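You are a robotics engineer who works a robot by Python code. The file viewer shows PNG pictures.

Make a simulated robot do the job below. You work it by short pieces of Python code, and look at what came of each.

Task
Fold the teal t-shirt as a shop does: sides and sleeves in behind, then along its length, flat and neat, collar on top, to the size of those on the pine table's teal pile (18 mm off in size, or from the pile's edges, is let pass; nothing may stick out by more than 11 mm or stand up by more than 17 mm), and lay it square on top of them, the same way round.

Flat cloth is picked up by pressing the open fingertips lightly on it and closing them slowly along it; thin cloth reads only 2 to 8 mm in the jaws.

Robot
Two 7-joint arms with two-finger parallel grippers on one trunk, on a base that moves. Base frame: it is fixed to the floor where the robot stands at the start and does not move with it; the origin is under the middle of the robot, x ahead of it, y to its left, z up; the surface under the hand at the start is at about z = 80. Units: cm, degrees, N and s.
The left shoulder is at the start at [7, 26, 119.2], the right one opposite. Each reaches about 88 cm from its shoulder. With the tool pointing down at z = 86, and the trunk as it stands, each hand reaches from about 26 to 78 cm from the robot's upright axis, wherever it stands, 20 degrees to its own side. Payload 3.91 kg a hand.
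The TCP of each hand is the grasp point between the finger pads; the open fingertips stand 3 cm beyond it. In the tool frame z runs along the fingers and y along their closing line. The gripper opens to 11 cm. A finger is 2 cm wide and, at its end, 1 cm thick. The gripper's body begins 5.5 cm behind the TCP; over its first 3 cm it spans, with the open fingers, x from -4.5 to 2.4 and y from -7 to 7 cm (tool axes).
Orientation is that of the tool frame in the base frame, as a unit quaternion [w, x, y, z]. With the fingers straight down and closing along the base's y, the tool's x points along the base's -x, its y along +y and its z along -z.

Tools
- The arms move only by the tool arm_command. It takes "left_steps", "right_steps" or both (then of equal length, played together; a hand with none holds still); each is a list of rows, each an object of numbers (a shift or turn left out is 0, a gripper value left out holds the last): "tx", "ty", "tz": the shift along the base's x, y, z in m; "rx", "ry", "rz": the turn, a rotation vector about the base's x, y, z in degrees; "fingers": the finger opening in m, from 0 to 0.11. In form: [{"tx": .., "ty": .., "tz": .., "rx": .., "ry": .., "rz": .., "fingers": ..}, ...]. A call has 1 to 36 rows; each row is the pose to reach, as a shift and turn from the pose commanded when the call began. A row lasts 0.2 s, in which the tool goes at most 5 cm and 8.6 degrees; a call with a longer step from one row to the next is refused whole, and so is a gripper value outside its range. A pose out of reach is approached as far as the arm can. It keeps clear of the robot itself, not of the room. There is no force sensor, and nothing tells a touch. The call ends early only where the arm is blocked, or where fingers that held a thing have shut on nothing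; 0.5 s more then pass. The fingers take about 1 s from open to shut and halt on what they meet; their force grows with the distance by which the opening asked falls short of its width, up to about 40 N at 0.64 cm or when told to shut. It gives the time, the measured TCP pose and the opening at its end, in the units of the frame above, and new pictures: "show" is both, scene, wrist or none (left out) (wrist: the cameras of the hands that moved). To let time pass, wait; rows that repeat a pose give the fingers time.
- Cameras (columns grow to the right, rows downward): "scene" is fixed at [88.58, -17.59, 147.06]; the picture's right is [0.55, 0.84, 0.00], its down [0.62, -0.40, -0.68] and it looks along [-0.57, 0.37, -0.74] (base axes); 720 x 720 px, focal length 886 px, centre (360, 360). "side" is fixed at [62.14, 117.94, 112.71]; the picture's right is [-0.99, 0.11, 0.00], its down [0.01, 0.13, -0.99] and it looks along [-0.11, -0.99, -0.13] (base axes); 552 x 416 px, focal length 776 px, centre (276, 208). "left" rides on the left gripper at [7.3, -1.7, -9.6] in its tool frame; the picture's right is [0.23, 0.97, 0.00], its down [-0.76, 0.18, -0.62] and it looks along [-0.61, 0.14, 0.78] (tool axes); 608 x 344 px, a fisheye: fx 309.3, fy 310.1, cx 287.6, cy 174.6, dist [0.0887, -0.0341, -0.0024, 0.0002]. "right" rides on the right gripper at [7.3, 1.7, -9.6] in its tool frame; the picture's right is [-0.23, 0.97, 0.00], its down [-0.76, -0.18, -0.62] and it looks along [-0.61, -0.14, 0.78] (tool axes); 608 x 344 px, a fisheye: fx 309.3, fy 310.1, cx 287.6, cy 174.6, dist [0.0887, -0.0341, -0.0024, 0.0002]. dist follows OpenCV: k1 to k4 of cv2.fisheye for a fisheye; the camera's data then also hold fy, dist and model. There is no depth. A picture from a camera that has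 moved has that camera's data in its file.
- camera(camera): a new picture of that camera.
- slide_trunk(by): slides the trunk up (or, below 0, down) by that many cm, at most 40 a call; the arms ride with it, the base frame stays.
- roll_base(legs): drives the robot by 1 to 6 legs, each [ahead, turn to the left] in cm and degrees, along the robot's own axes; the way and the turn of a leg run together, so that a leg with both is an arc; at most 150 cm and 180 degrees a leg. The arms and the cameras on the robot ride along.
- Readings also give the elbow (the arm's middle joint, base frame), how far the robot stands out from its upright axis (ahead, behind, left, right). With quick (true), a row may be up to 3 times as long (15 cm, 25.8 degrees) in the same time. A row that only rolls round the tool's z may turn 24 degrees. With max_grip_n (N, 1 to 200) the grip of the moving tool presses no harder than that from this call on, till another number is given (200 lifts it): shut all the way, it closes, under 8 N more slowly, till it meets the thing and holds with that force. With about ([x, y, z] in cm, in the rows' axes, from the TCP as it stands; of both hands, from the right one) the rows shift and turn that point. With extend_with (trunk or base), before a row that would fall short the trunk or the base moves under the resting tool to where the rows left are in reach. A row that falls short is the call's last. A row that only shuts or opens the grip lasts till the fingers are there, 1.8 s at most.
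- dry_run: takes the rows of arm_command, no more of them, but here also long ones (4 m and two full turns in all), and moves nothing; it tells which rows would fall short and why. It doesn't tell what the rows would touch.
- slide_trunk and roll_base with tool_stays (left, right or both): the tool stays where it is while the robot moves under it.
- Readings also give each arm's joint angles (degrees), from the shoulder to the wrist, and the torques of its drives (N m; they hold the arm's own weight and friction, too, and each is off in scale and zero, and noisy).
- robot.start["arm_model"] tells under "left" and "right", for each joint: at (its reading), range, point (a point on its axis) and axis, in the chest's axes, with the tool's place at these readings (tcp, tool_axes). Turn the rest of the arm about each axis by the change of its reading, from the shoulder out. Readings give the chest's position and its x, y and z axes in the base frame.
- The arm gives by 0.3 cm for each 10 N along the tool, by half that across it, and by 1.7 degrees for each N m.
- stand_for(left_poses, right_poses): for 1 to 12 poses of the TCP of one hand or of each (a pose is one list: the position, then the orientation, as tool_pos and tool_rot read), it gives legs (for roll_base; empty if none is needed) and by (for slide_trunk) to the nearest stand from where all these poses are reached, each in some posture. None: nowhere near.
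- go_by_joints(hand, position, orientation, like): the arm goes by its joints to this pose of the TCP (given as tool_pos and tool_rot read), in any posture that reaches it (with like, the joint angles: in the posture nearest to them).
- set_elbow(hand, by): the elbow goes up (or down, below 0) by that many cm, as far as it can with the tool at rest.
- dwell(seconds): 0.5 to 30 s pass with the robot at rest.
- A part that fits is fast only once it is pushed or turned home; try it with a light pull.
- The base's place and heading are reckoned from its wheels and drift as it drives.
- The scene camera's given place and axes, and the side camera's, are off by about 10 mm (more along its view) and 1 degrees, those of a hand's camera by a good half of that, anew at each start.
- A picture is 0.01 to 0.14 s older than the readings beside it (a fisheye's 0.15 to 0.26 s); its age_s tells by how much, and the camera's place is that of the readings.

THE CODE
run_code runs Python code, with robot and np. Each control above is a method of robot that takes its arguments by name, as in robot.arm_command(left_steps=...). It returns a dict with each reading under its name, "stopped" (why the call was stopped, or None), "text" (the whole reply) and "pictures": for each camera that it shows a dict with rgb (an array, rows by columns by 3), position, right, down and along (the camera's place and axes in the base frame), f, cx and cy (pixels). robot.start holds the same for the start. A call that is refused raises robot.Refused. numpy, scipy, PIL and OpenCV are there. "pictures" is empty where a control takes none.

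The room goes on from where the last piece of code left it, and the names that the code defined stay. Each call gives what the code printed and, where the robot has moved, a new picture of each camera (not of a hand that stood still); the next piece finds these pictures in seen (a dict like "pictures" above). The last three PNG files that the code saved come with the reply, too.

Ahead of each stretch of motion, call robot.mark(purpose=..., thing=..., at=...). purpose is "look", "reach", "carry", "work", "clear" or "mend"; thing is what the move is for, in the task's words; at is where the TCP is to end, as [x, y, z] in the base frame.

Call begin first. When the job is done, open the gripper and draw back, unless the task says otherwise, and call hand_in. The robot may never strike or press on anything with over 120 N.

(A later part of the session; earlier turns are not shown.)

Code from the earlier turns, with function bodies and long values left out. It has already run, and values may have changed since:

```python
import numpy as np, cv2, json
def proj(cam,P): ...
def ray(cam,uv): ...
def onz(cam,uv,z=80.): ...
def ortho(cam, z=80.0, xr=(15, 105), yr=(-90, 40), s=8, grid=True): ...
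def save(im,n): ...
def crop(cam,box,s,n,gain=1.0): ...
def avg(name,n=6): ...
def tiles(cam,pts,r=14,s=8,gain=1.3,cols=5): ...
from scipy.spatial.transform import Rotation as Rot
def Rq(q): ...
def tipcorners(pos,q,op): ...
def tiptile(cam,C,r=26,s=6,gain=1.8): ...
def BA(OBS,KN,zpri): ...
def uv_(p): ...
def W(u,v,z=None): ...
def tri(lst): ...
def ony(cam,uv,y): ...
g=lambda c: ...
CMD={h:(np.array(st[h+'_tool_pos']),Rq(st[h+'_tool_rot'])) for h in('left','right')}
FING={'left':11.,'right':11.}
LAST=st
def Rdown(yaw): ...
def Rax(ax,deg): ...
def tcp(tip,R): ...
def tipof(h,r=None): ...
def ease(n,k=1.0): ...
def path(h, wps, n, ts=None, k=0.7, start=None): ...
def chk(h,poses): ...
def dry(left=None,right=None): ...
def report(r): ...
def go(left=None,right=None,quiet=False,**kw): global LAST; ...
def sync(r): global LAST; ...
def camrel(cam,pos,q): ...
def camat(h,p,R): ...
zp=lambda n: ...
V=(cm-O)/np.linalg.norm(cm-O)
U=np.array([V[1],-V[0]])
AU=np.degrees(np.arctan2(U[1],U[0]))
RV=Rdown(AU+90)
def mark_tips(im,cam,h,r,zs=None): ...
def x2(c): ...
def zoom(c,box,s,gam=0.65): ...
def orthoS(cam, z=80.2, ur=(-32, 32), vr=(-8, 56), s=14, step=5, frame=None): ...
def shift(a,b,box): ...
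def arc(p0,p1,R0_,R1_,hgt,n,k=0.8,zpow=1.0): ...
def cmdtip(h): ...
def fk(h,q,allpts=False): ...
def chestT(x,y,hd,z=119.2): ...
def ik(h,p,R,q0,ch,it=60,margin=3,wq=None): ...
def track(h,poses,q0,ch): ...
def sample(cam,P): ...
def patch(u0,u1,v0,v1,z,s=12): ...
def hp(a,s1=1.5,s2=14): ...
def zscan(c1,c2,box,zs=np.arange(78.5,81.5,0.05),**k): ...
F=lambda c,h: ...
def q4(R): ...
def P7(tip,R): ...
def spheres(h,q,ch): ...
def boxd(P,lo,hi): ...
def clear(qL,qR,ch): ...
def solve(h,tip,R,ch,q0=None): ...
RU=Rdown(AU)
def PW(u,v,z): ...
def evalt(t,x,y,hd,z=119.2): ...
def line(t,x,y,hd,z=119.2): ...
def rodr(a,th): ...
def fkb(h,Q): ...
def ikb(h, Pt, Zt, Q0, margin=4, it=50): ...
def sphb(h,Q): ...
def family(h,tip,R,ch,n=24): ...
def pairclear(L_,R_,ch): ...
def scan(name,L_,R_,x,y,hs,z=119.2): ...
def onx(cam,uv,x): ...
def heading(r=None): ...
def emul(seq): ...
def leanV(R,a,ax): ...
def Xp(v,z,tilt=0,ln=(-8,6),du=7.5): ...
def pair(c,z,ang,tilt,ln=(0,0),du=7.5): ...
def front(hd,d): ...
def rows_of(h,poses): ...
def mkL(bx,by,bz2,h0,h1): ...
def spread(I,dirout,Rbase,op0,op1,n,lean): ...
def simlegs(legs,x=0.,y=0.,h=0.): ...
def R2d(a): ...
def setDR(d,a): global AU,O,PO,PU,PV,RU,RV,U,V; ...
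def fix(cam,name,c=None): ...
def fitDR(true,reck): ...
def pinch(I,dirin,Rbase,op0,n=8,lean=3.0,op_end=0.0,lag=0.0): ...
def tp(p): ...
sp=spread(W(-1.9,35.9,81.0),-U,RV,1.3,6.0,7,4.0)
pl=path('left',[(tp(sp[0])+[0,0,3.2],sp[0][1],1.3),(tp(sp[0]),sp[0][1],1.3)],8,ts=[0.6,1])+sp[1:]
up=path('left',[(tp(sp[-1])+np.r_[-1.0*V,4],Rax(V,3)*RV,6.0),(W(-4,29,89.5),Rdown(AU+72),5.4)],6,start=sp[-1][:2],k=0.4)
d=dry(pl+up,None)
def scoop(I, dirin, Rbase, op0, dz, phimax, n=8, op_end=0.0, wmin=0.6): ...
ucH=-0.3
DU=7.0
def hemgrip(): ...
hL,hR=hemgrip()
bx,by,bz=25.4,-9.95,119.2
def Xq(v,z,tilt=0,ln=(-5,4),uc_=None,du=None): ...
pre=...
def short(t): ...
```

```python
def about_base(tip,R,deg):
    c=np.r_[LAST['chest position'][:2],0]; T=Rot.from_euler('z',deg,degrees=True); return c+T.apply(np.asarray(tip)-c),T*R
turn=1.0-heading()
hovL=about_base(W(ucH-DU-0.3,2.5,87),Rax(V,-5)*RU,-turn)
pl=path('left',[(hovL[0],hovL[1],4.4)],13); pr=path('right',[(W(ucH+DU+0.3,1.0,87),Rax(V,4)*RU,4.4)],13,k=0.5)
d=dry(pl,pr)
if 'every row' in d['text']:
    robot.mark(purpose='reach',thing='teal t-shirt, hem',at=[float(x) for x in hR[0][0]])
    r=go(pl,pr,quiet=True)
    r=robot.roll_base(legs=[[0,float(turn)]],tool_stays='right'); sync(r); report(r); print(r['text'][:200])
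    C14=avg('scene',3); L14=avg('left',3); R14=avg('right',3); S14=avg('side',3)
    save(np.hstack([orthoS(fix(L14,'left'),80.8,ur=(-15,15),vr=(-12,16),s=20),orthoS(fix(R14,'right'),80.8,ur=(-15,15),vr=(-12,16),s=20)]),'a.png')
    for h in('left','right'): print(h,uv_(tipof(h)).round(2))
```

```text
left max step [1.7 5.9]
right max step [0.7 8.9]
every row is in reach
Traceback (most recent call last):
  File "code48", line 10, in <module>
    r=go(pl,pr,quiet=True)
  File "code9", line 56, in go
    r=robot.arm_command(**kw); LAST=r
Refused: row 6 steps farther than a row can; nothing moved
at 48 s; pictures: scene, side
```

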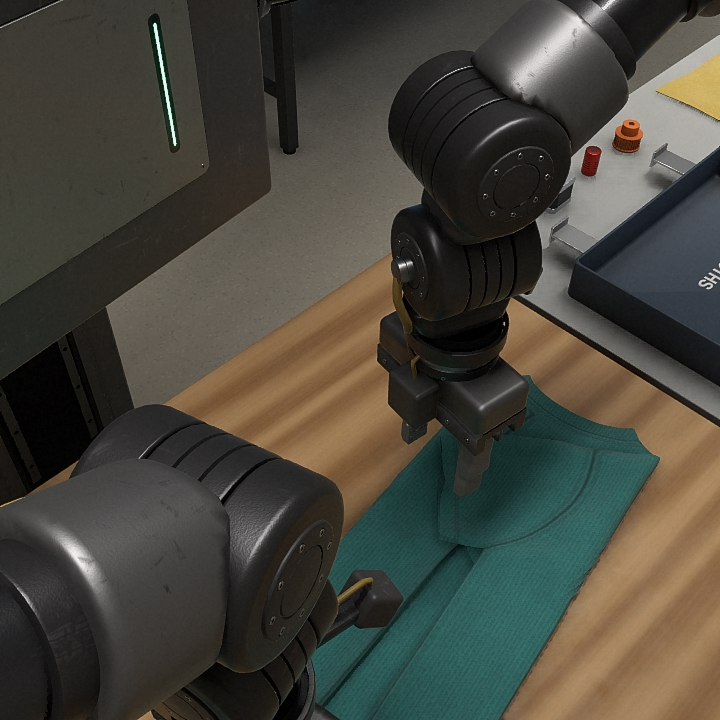

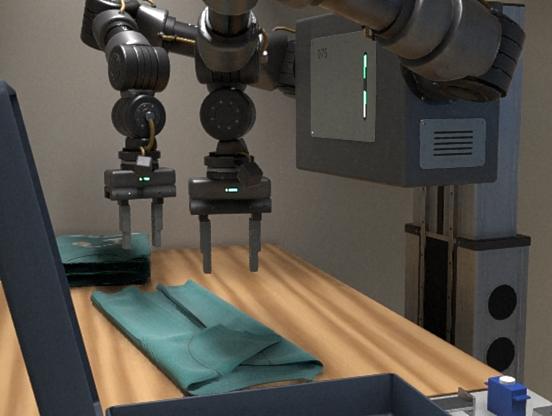

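```python
pl=path('left',[(hovL[0],hovL[1],4.4)],15); pr=path('right',[(W(ucH+DU+0.3,1.0,87),Rax(V,4)*RU,4.4)],15,k=0.5)
robot.mark(purpose='reach',thing='teal t-shirt, hem',at=[float(x) for x in hR[0][0]])
r=go(pl,pr,quiet=True)
if not r['stopped']:
    r=robot.roll_base(legs=[[0,float(turn)]],tool_stays='right'); sync(r); report(r); print(r['text'][:200])
    C14=avg('scene',3); L14=avg('left',3); R14=avg('right',3); S14=avg('side',3)
    save(np.hstack([orthoS(fix(L14,'left'),80.8,ur=(-15,15),vr=(-12,16),s=20),orthoS(fix(R14,'right'),80.8,ur=(-15,15),vr=(-12,16),s=20)]),'a.png')
    for h in('left','right'): print(h,uv_(tipof(h)).round(2))
```

```text
left tip [ 63.07 -14.51  86.99] err [0. 0. 0.] [0. 0. 0.] open 4.54 
   q [108.4, -16.0, -115.2, 109.0, -59.9, 4.6, 52.9] tq [18.04, 4.5, 6.59, -1.65, -0.02, -0.07, 0.26] elbow [66.4, 3.6, 129.1]
right tip [ 77.22 -10.64  86.96] err [0. 0. 0.] [0. 0. 0.] open 4.34 
   q [99.9, -2.6, -113.6, 81.3, -69.4, 16.9, -26.5] tq [21.53, 2.04, 6.71, -1.74, -0.04, -0.01, 0.03] elbow [70.1, -30.7, 124.4]
t 55.2 stopped None chest [25.42, -9.91, 119.08] base [25.36, -9.72, 0.8]
t: 55.2
left_tool_pos: [62.83, -14.61, 89.98]
left_tool_rot: [-0.009, 0.982, 0.183, 0.042]
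left_opening: 4.54
left_joint angles: [108.4, -16.0, -115.2, 109.0, -59.9, 4.6, 52.9]
left_joint torques: [18
left [-7.66  2.4 ]
right [6.93 0.82]
at 55 s; pictures: scene, right, left, side, a.png
```

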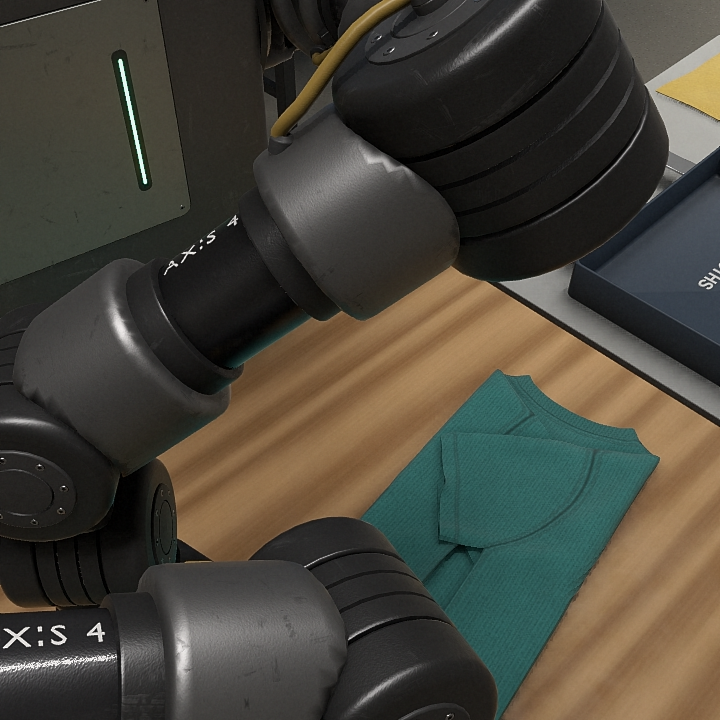

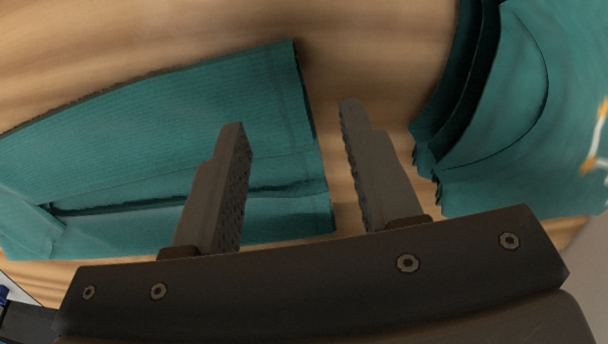

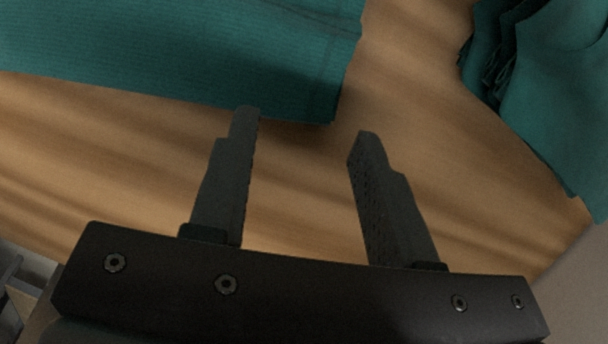

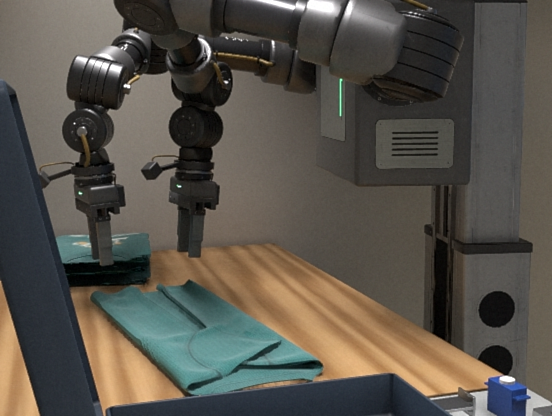

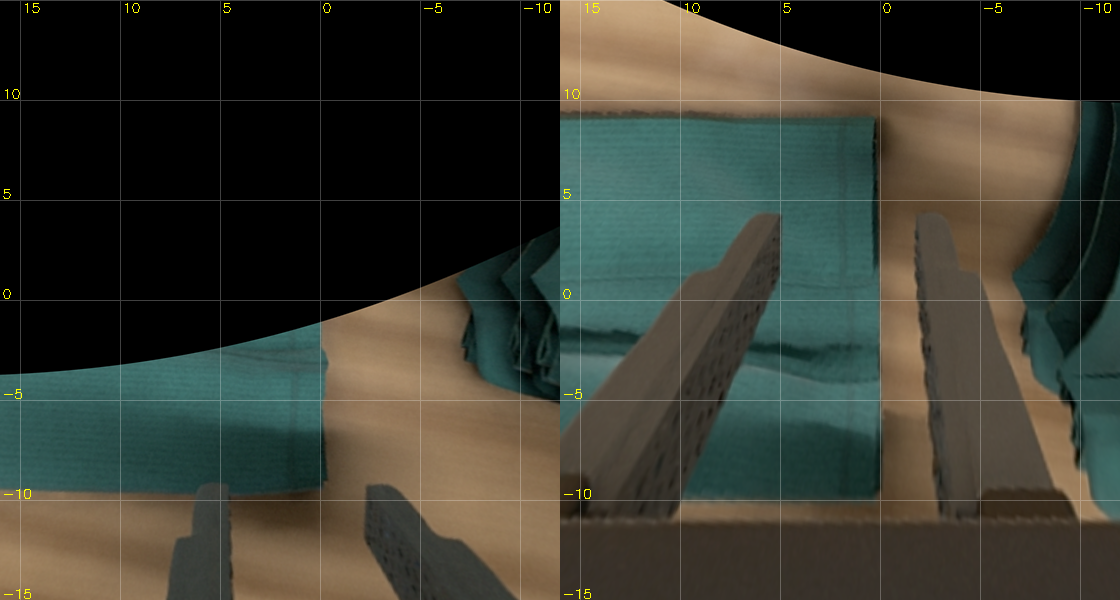

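```python
ucH=-0.25
hL,hR=hemgrip()
pl=path('left',[(tp(hL[0])+[0,0,2.2],hL[0][1],None),(tp(hL[0]),hL[0][1],None)],7,ts=[0.62,1],k=0.9)
pr=path('right',[(tp(hR[0])+[0,0,2.2],hR[0][1],None),(tp(hR[0]),hR[0][1],None)],7,ts=[0.62,1],k=0.9)
d=dry(pl+hL[1:],pr+hR[1:])
save(ortho(fix(R14,'right'),85.1,xr=(65,95),yr=(-50,-15),s=24),'c.png')
if 'every row' in d['text']:
    r=go(pl,pr)
    S15=avg('side',4); L15=avg('left',2); R15=avg('right',2)
    save(np.vstack([zoom(R15,(200,60,420,190),5),zoom(L15,(200,60,420,190),5)]),'b.png'); save(zoom(S15,(70,250,220,320),8),'a.png')
```

```text
left max step [1.7 3.2]
right max step [1.5 3.2]
every row is in reach
left tip [ 64.08 -15.79  80.54] err [0.04 0.05 0.55] [-0.5 -0.5  0.2] open 4.47 
   q [96.2, -23.1, -118.3, 89.9, -69.3, 8.0, 42.3] tq [12.12, 1.22, 5.0, 0.34, 0.96, 0.14, 0.13] elbow [65.9, -0.6, 121.2]
right tip [ 77.08 -10.67  80.54] err [0.01 0.06 0.56] [-0.6 -0.4 -0. ] open 4.33 
   q [91.6, 2.3, -114.6, 79.2, -60.8, 14.0, -32.0] tq [16.83, 0.46, 4.57, -0.83, 0.5, -0.2, 0.09] elbow [70.7, -33.9, 118.8]
t 57.1 stopped None chest [25.2, -9.83, 119.02] base [25.36, -9.72, 0.9]
at 57 s; pictures: scene, right, left, side, c.png, b.png, a.png
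```

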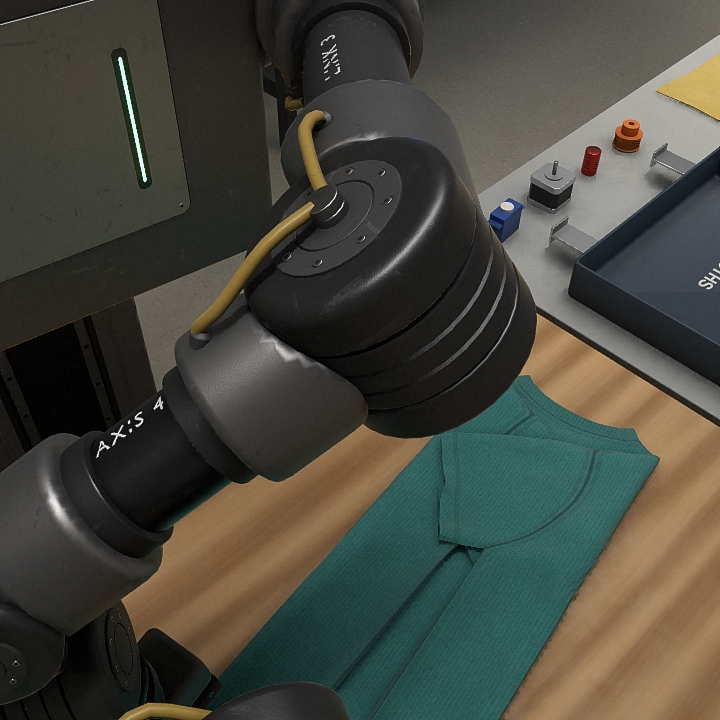

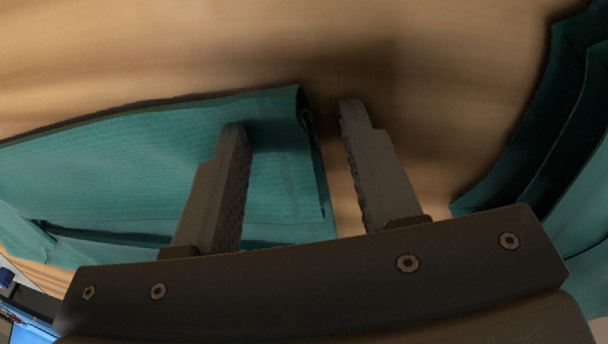

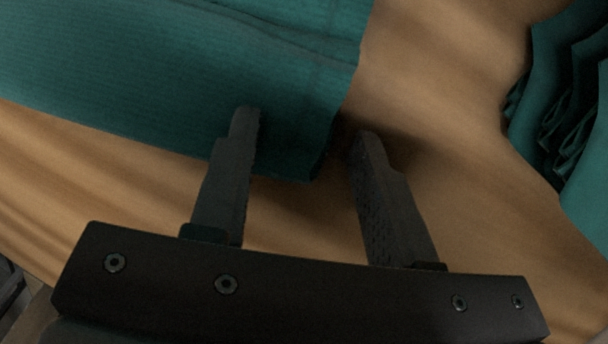

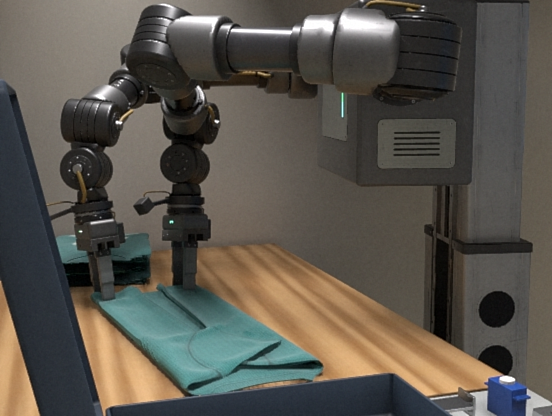

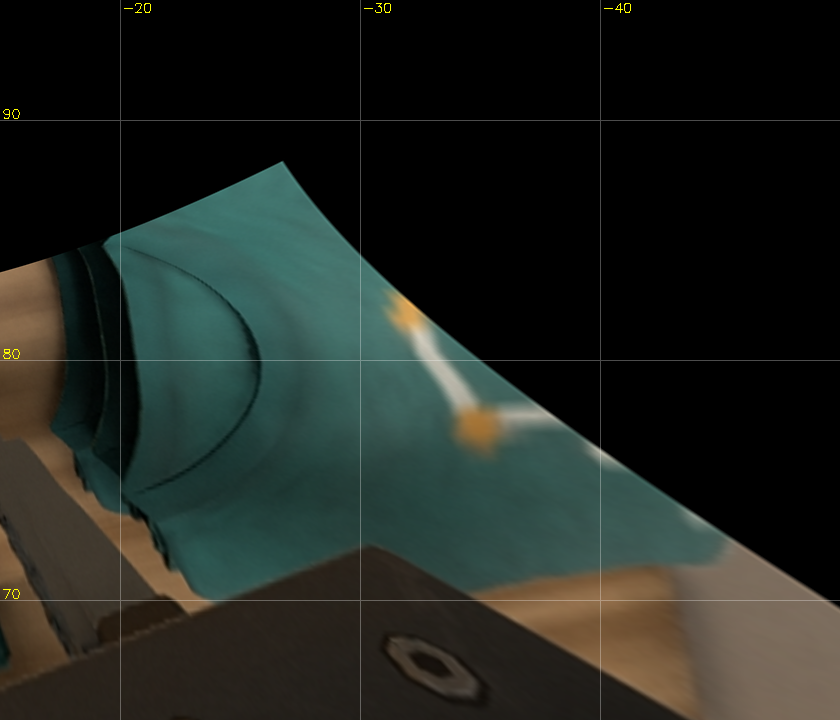

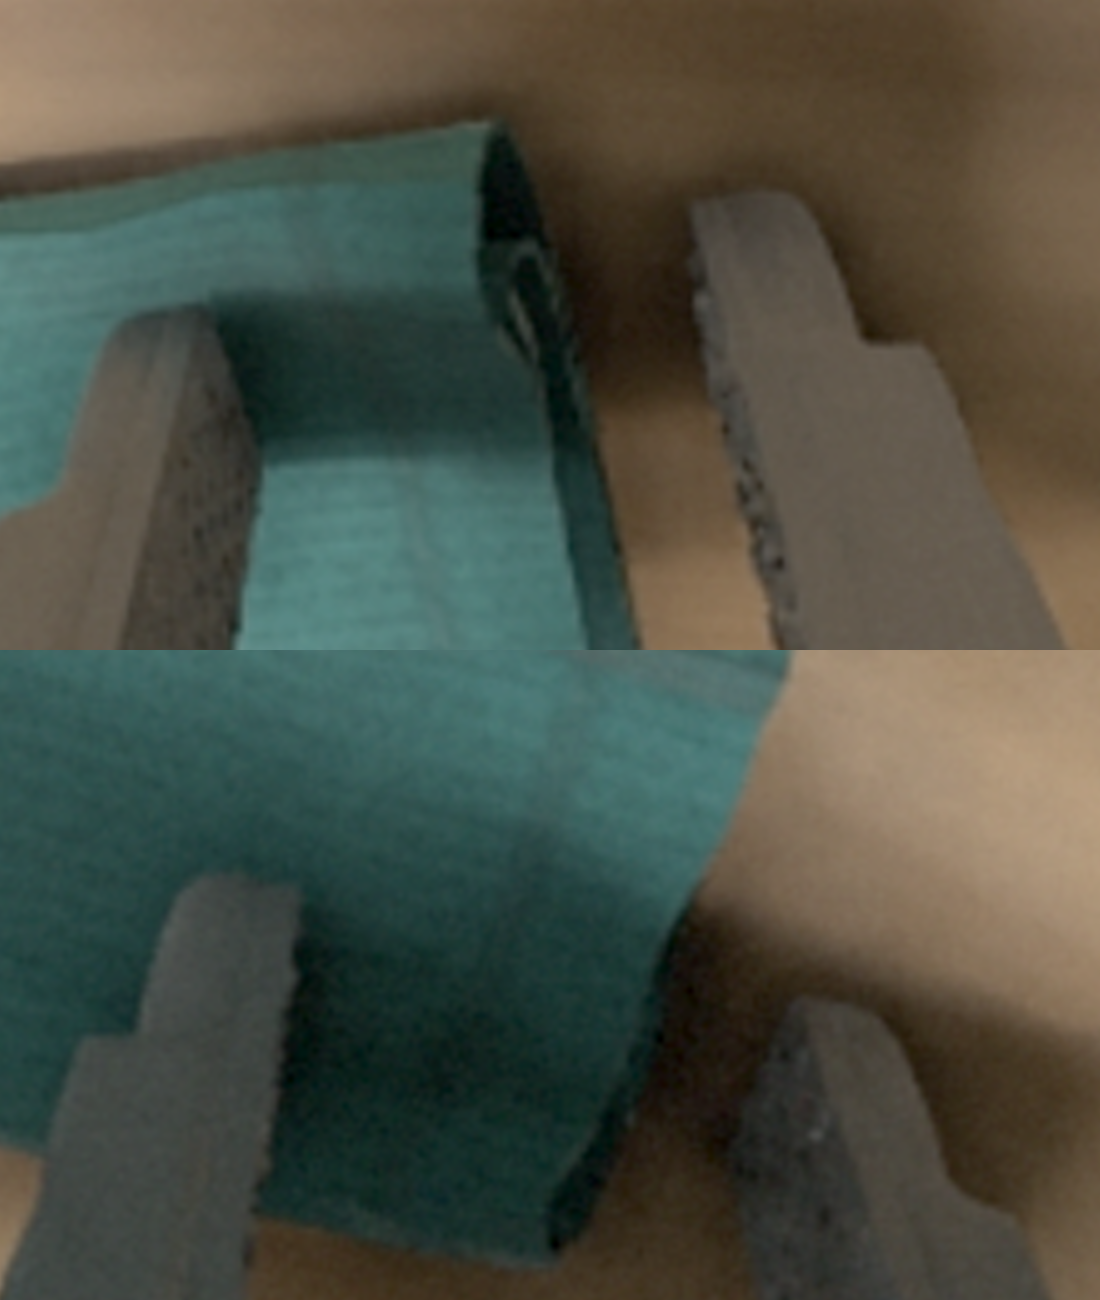

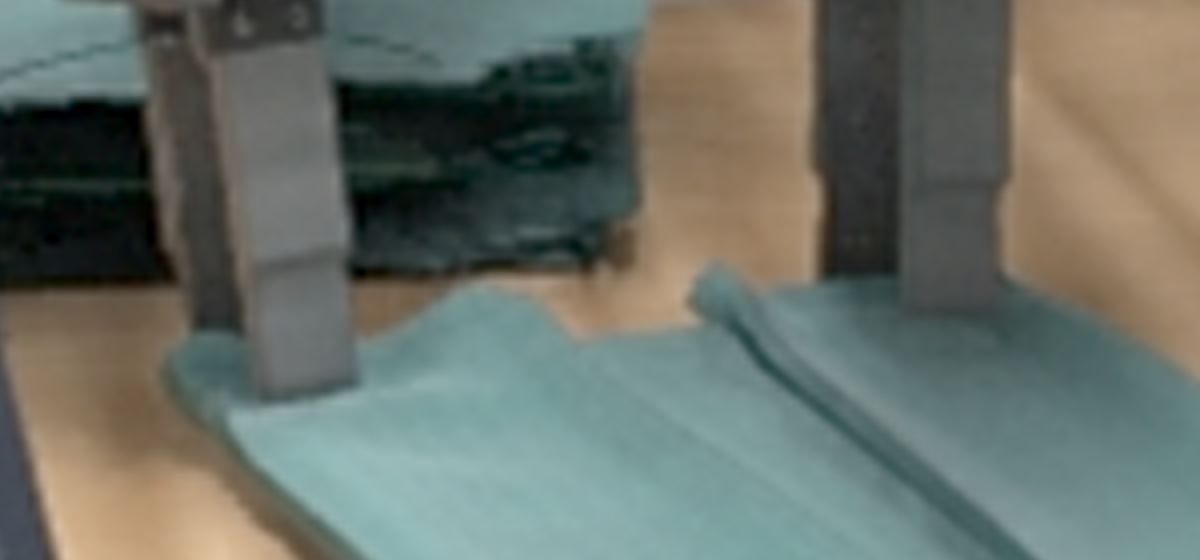

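```python
hL=scoop(W(ucH-DU,3.0,80.35),V,Rax(V,-5)*RU,4.4,0.42,10); hR=scoop(W(ucH+DU,3.0,80.35),V,Rax(V,4)*RU,4.4,0.42,10)
d=dry(hL,hR)
if 'every row' in d['text']:
    robot.mark(purpose='work',thing='teal t-shirt: pinch the hem',at=[float(x) for x in hR[-1][0]])
    r=go(hL+hL[-1:],hR+hR[-1:])
    S16=avg('side',4); L16=avg('left',2); R16=avg('right',2); C16=avg('scene',3)
    save(np.vstack([zoom(R16,(200,60,420,190),5),zoom(L16,(200,60,420,190),5)]),'b.png'); save(zoom(S16,(70,250,220,320),8),'a.png')
    save(np.hstack([orthoS(fix(L16,'left'),80.8,ur=(-15,15),vr=(-12,16),s=20),orthoS(fix(R16,'right'),80.8,ur=(-15,15),vr=(-12,16),s=20)]),'c.png')
    for h in('left','right'): print(h,uv_(tipof(h)).round(2))
```

```text
left max step [0.3 3.9]
right max step [0.3 3.9]
every row is in reach
left tip [ 63.31 -14.04  80.41] err [-0.02  0.02  0.11] [ 0.3 -0.   0.3] open 0.39 
   q [96.1, -21.6, -118.2, 93.4, -70.2, 7.5, 43.9] tq [17.47, 2.11, 5.86, -0.87, 0.13, 0.04, 0.22] elbow [66.4, 0.3, 121.2]
right tip [76.29 -8.9  80.4 ] err [-0.07  0.05  0.1 ] [-0.   0.1  0.2] open 0.43 
   q [90.9, 0.9, -113.5, 78.9, -60.6, 14.0, -31.0] tq [19.87, 0.44, 6.17, -0.9, 0.28, -0.08, 0.08] elbow [70.7, -32.9, 118.4]
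t 64.3 stopped None chest [25.34, -9.94, 119.02] base [25.36, -9.72, 0.9]
left [-7.25  2.75]
right [6.7  2.78]
at 64 s; pictures: scene, right, left, side, b.png, a.png, c.png
```

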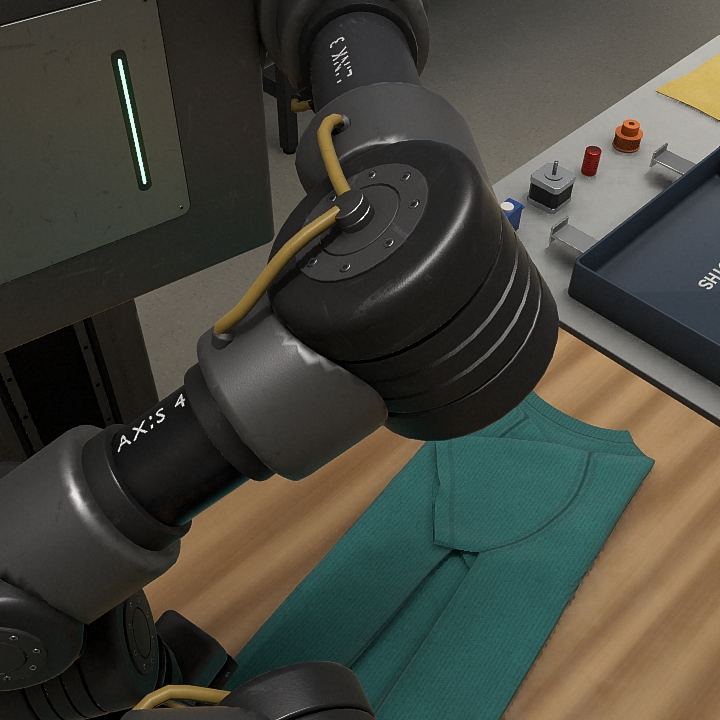

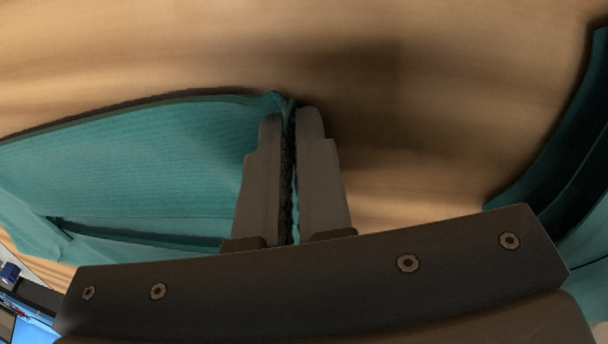

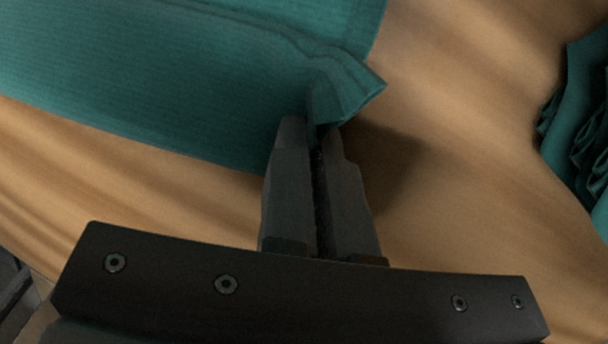

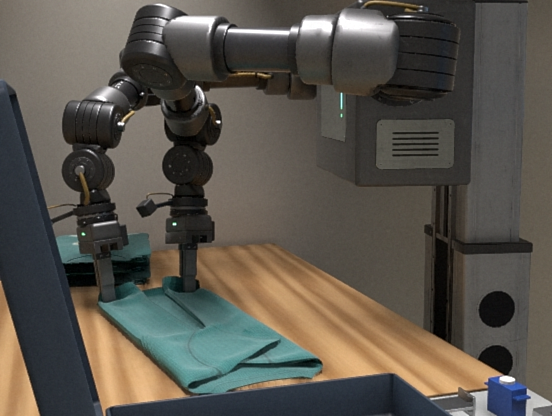

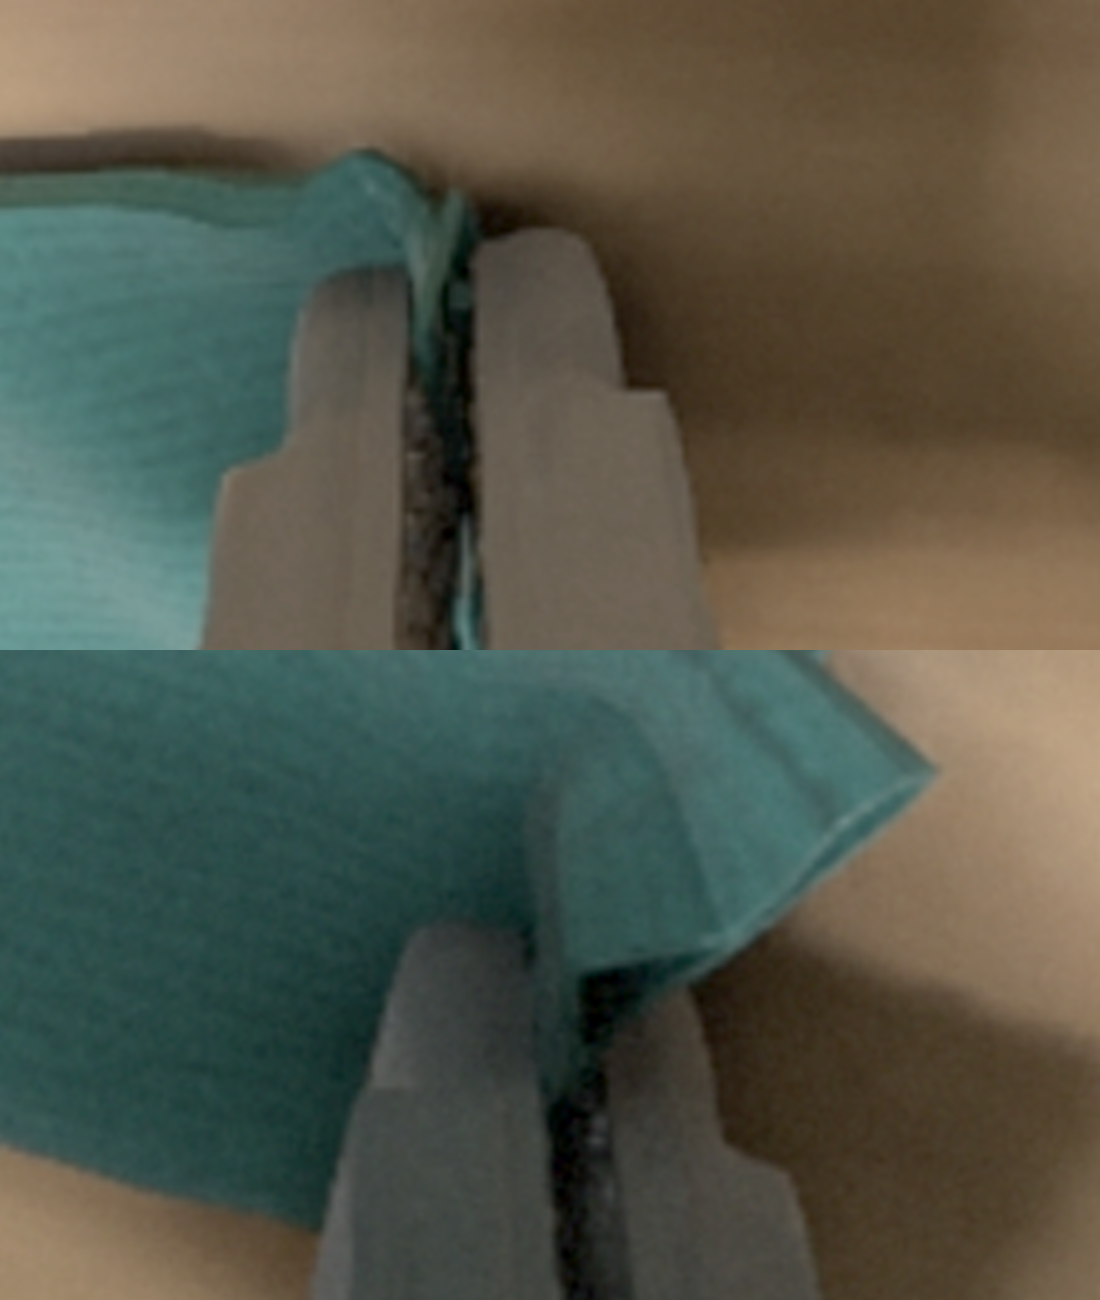

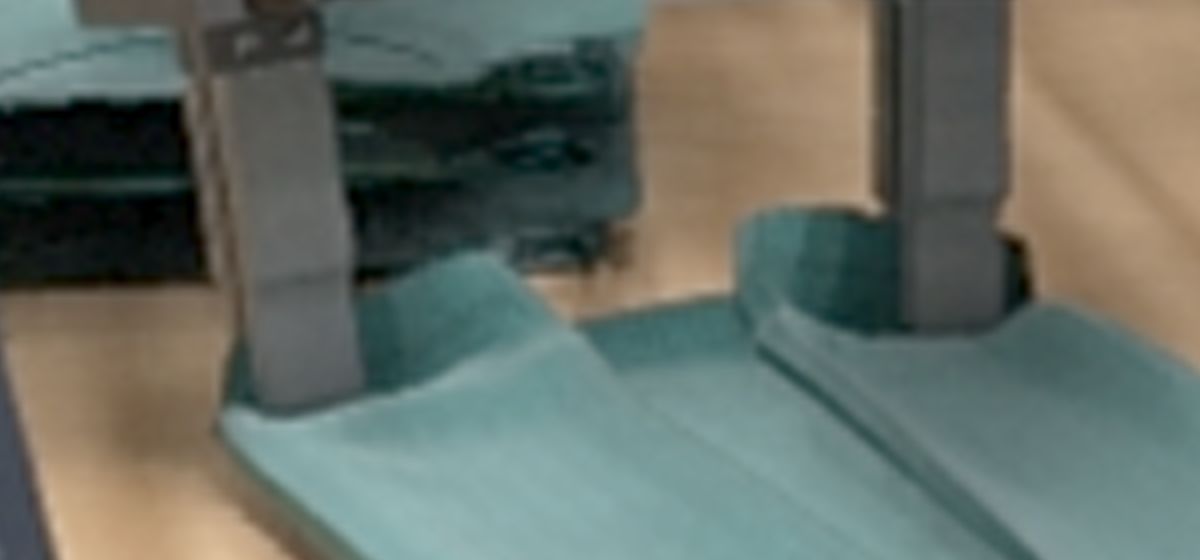

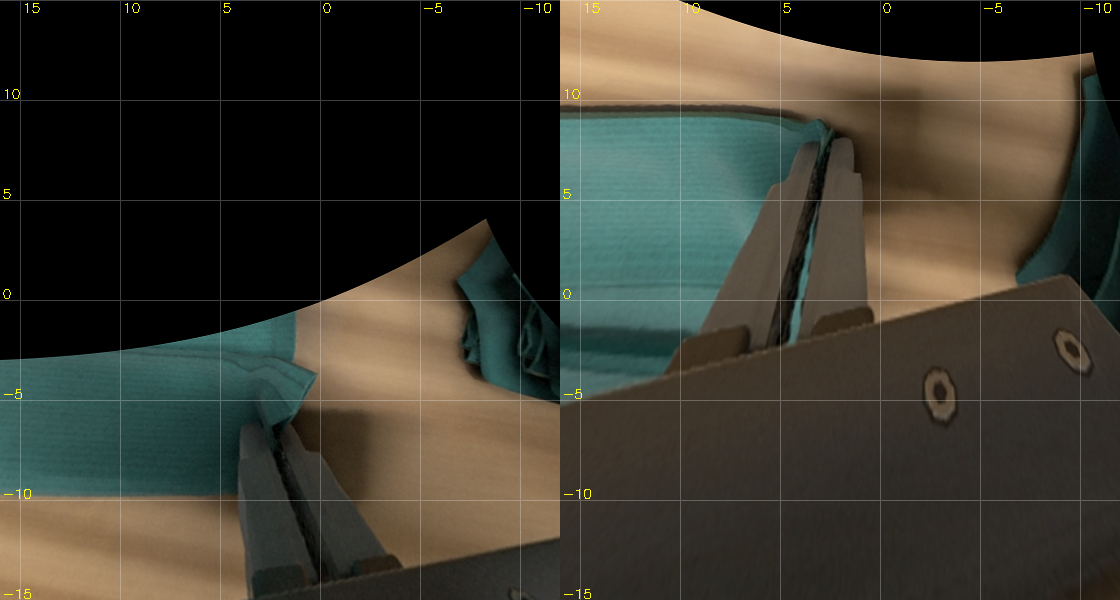

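```python
def both(wps,n,ts=None,k=0.6,**kw):
    P=[Xq(*w,**kw) for w in wps]
    return path('left',[(p[0][0],p[0][1],None) for p in P],n,ts,k),path('right',[(p[1][0],p[1][1],None) for p in P],n,ts,k)
pl,pr=both([(-1.0,83.5,6),(2.0,90,4),(8.5,95.5,2),(15,97,0)],16,ts=[0.27,0.52,0.78,1])
d=dry(pl,pr)
if 'every row' in d['text']:
    robot.mark(purpose='work',thing='teal t-shirt: fold the hem up to the shoulders',at=[float(x) for x in W(6.7,38.4,85)])
    r=go(pl,pr)
    S17=avg('side',3); L17=avg('left',2); R17=avg('right',2); C17=avg('scene',3)
    save(orthoS(fix(C17,'scene'),80.6,ur=(-15,15),s=18),'c.png'); save(zoom(S17,(70,150,340,400),4),'b.png')
```

```text
left max step [2.8 4.2]
right max step [2.8 4.2]
every row is in reach
left tip [58.83 -2.6  96.99] err [-0.01  0.04 -0.01] [-0.1 -0.   0.2] open 0.38 
   q [115.8, 3.8, -99.3, 137.8, -70.4, 9.5, 64.3] tq [17.05, 2.63, 5.77, -2.15, 0.06, 0.05, 0.16] elbow [66.4, 16.2, 135.1]
right tip [71.95  2.58 96.97] err [ 0.09  0.11 -0.03] [-0.2  0.2  0. ] open 0.42 
   q [113.0, -21.0, -110.8, 71.1, -70.4, 33.6, -17.6] tq [17.87, 6.71, 5.14, -4.09, 0.0, 0.06, 0.02] elbow [64.5, -19.0, 131.5]
t 68.6 stopped None chest [25.42, -9.93, 119.07] base [25.36, -9.72, 0.9]
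at 69 s; pictures: scene, right, left, side, c.png, b.png
```

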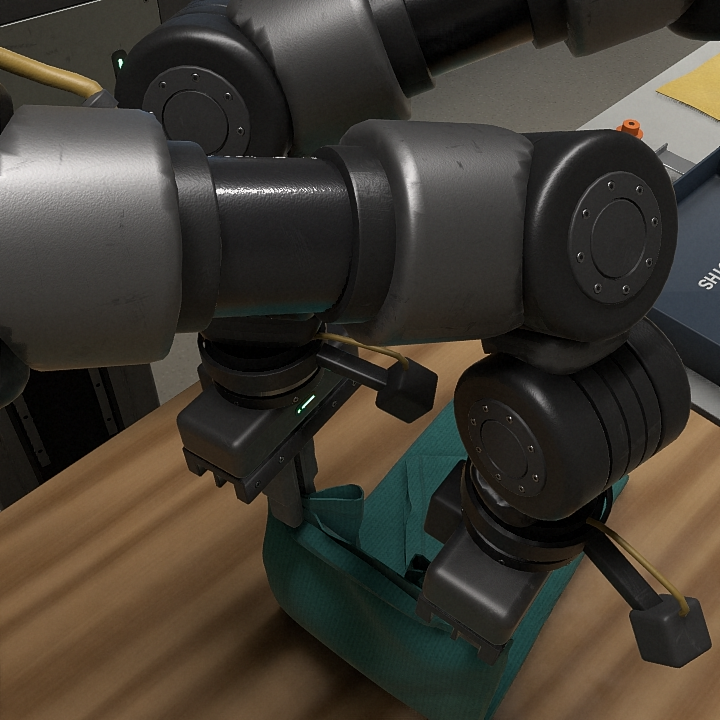

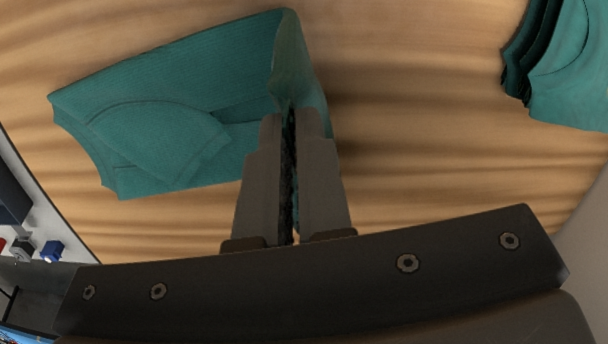

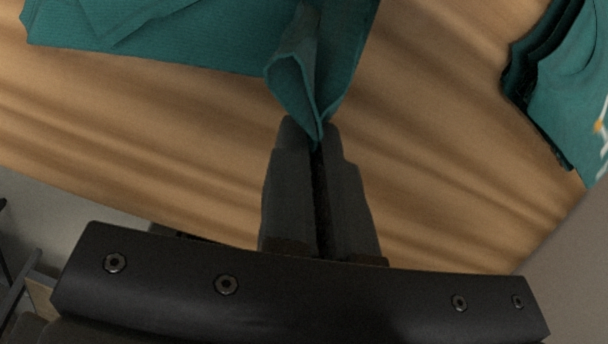

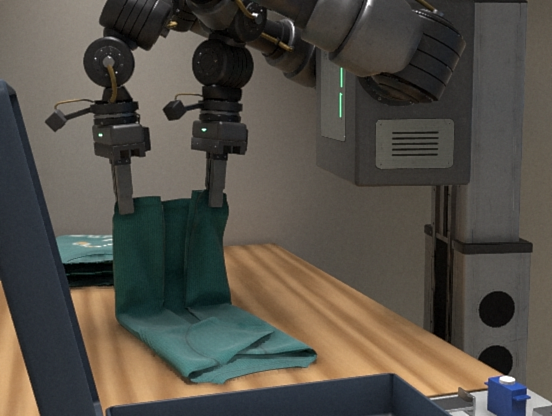

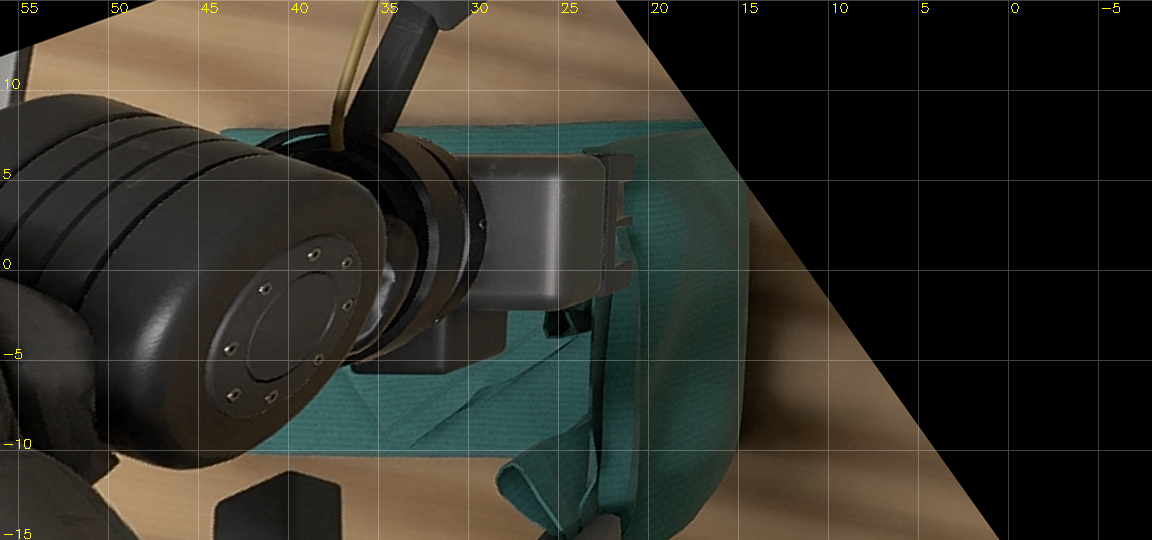

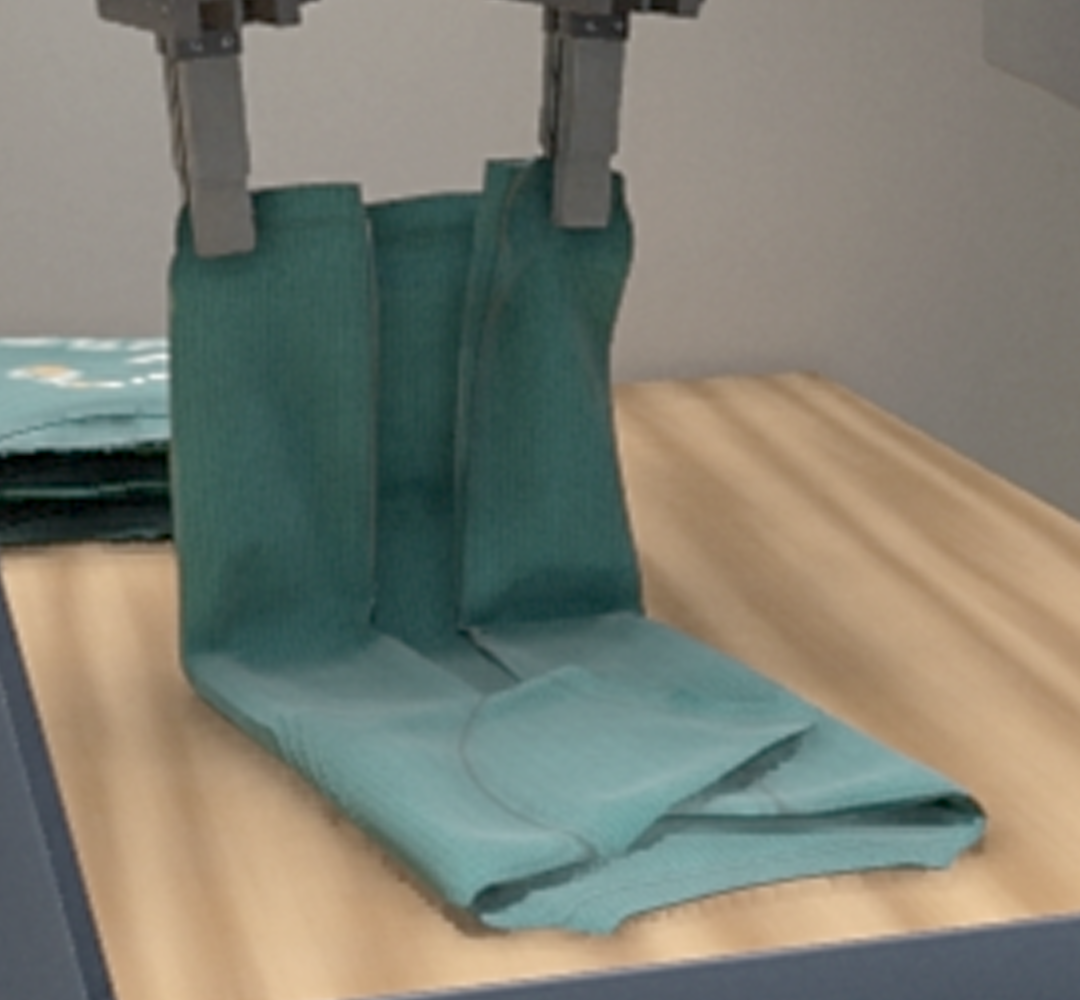

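```python
def turn_to(hd,ahead=0.0,stay='both'):
    old={h:CMD[h] for h in CMD}
    kw={'tool_stays':stay} if stay else {}
    r=robot.roll_base(legs=[[float(ahead),float(hd-heading())]],**kw); sync(r); report(r)
    if r['stopped']: print(r['text'][:400])
    print({h:(CMD[h][0]-old[h][0]).round(2).tolist() for h in CMD}); return r
r=turn_to(27)
S18=avg('side',3); L18=avg('left',3); R18=avg('right',3); C18=avg('scene',3)
save(np.vstack([orthoS(fix(R18,'right'),80.4,ur=(-14,12),vr=(8,50),s=20),orthoS(fix(C18,'scene'),80.4,ur=(-14,12),vr=(8,50),s=20)]),'a.png')
for h in('left','right'): print(h,uv_(tipof(h)).round(2))
```

```text
left tip [58.86 -2.77 97.01] err [0. 0. 0.] [0. 0. 0.] open 0.38 
   q [116.1, -16.3, -97.3, 113.0, -69.4, 13.3, 35.1] tq [15.92, 5.43, 6.98, -2.51, 0.08, -0.11, 0.21] elbow [54.7, 18.7, 134.3]
right tip [71.98  2.35 96.98] err [0. 0. 0.] [0. 0. 0.] open 0.42 
   q [111.2, 14.5, -106.5, 106.8, -73.1, 20.2, 7.4] tq [19.03, 2.0, 6.85, -2.05, -0.1, -0.02, 0.01] elbow [77.7, -20.1, 131.8]
t 73.5 stopped None chest [25.41, -9.91, 119.07] base [25.52, -9.99, 26.9]
{'left': [0.04, -0.13, 0.01], 'right': [0.1, -0.14, -0.02]}
left [-7.28 14.86]
right [ 6.8  14.83]
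at 74 s; pictures: scene, side, a.png
```

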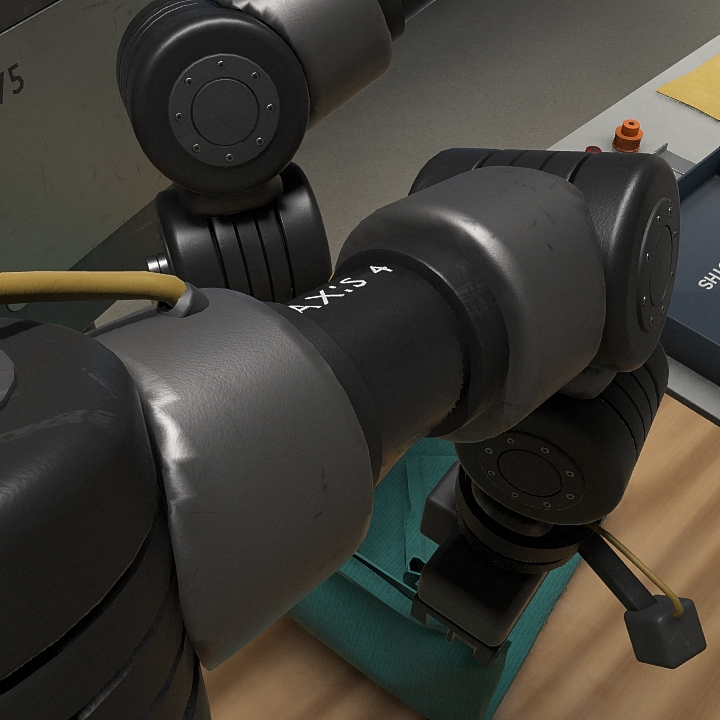

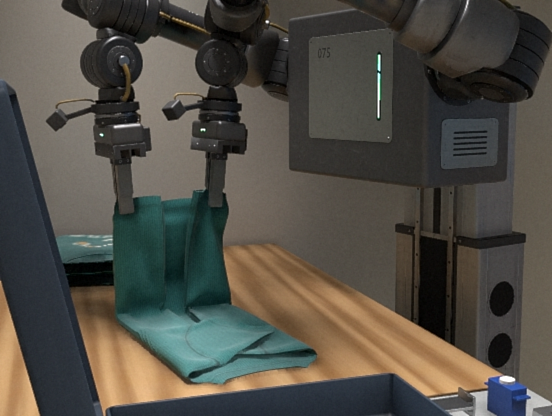

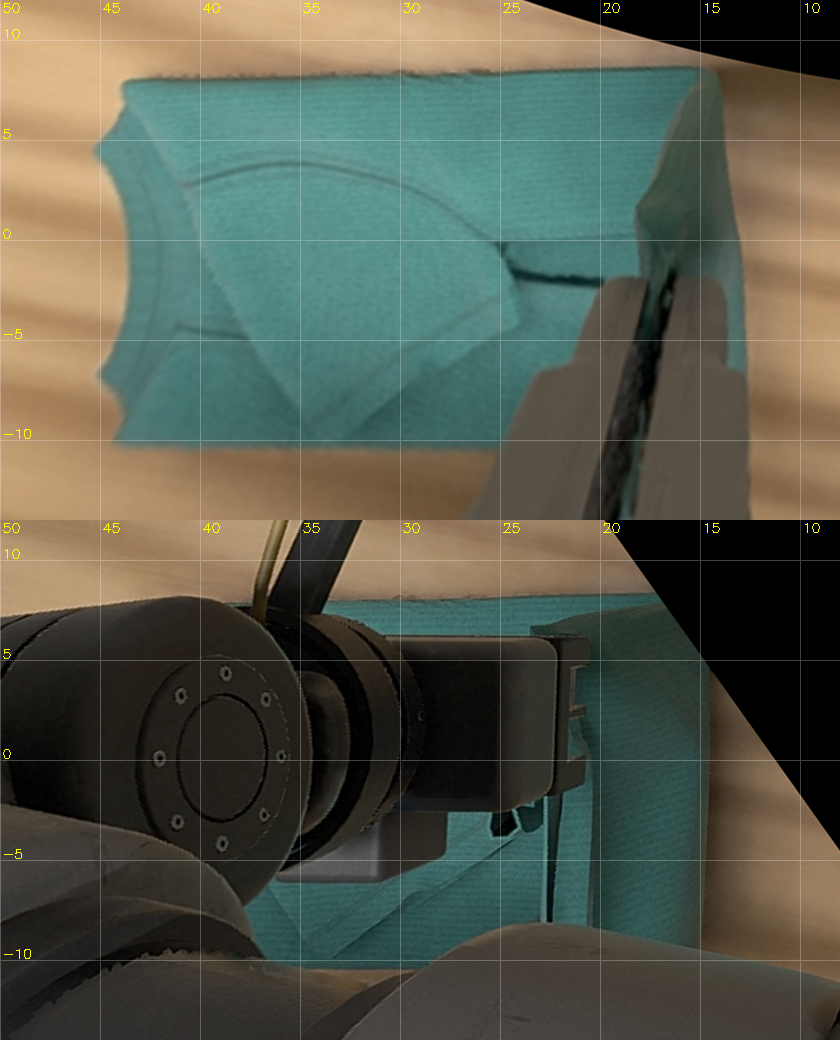

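```python
ucH=-0.85
pl,pr=both([(23,96,2),(31,90,5)],9,ts=[0.5,1])
d=dry(pl,pr)
if 'every row' in d['text']:
    r=go(pl,pr,quiet=True)
    bx,by=LAST['chest position'][:2]
    for h3 in(52,54,56):
        print(h3,short(emul([((bx,by,h3,bz),)+Xq(31,90,5),((bx,by,h3,bz),)+Xq(40.3,82.6,22),((bx,by,h3,bz),)+Xq(44.5,82.6,10),((bx,by,h3,bz),)+Xq(40,80.8,25),((bx,by,h3,bz),)+Xq(36,92,10)])))
    S19=avg('side',3); save(zoom(S19,(70,150,340,400),4),'b.png')
```

```text
left max step [2.7 0.9]
right max step [2.7 0.9]
every row is in reach
52 ok
54 ok
56 ok
at 76 s; pictures: scene, right, left, side, b.png
```

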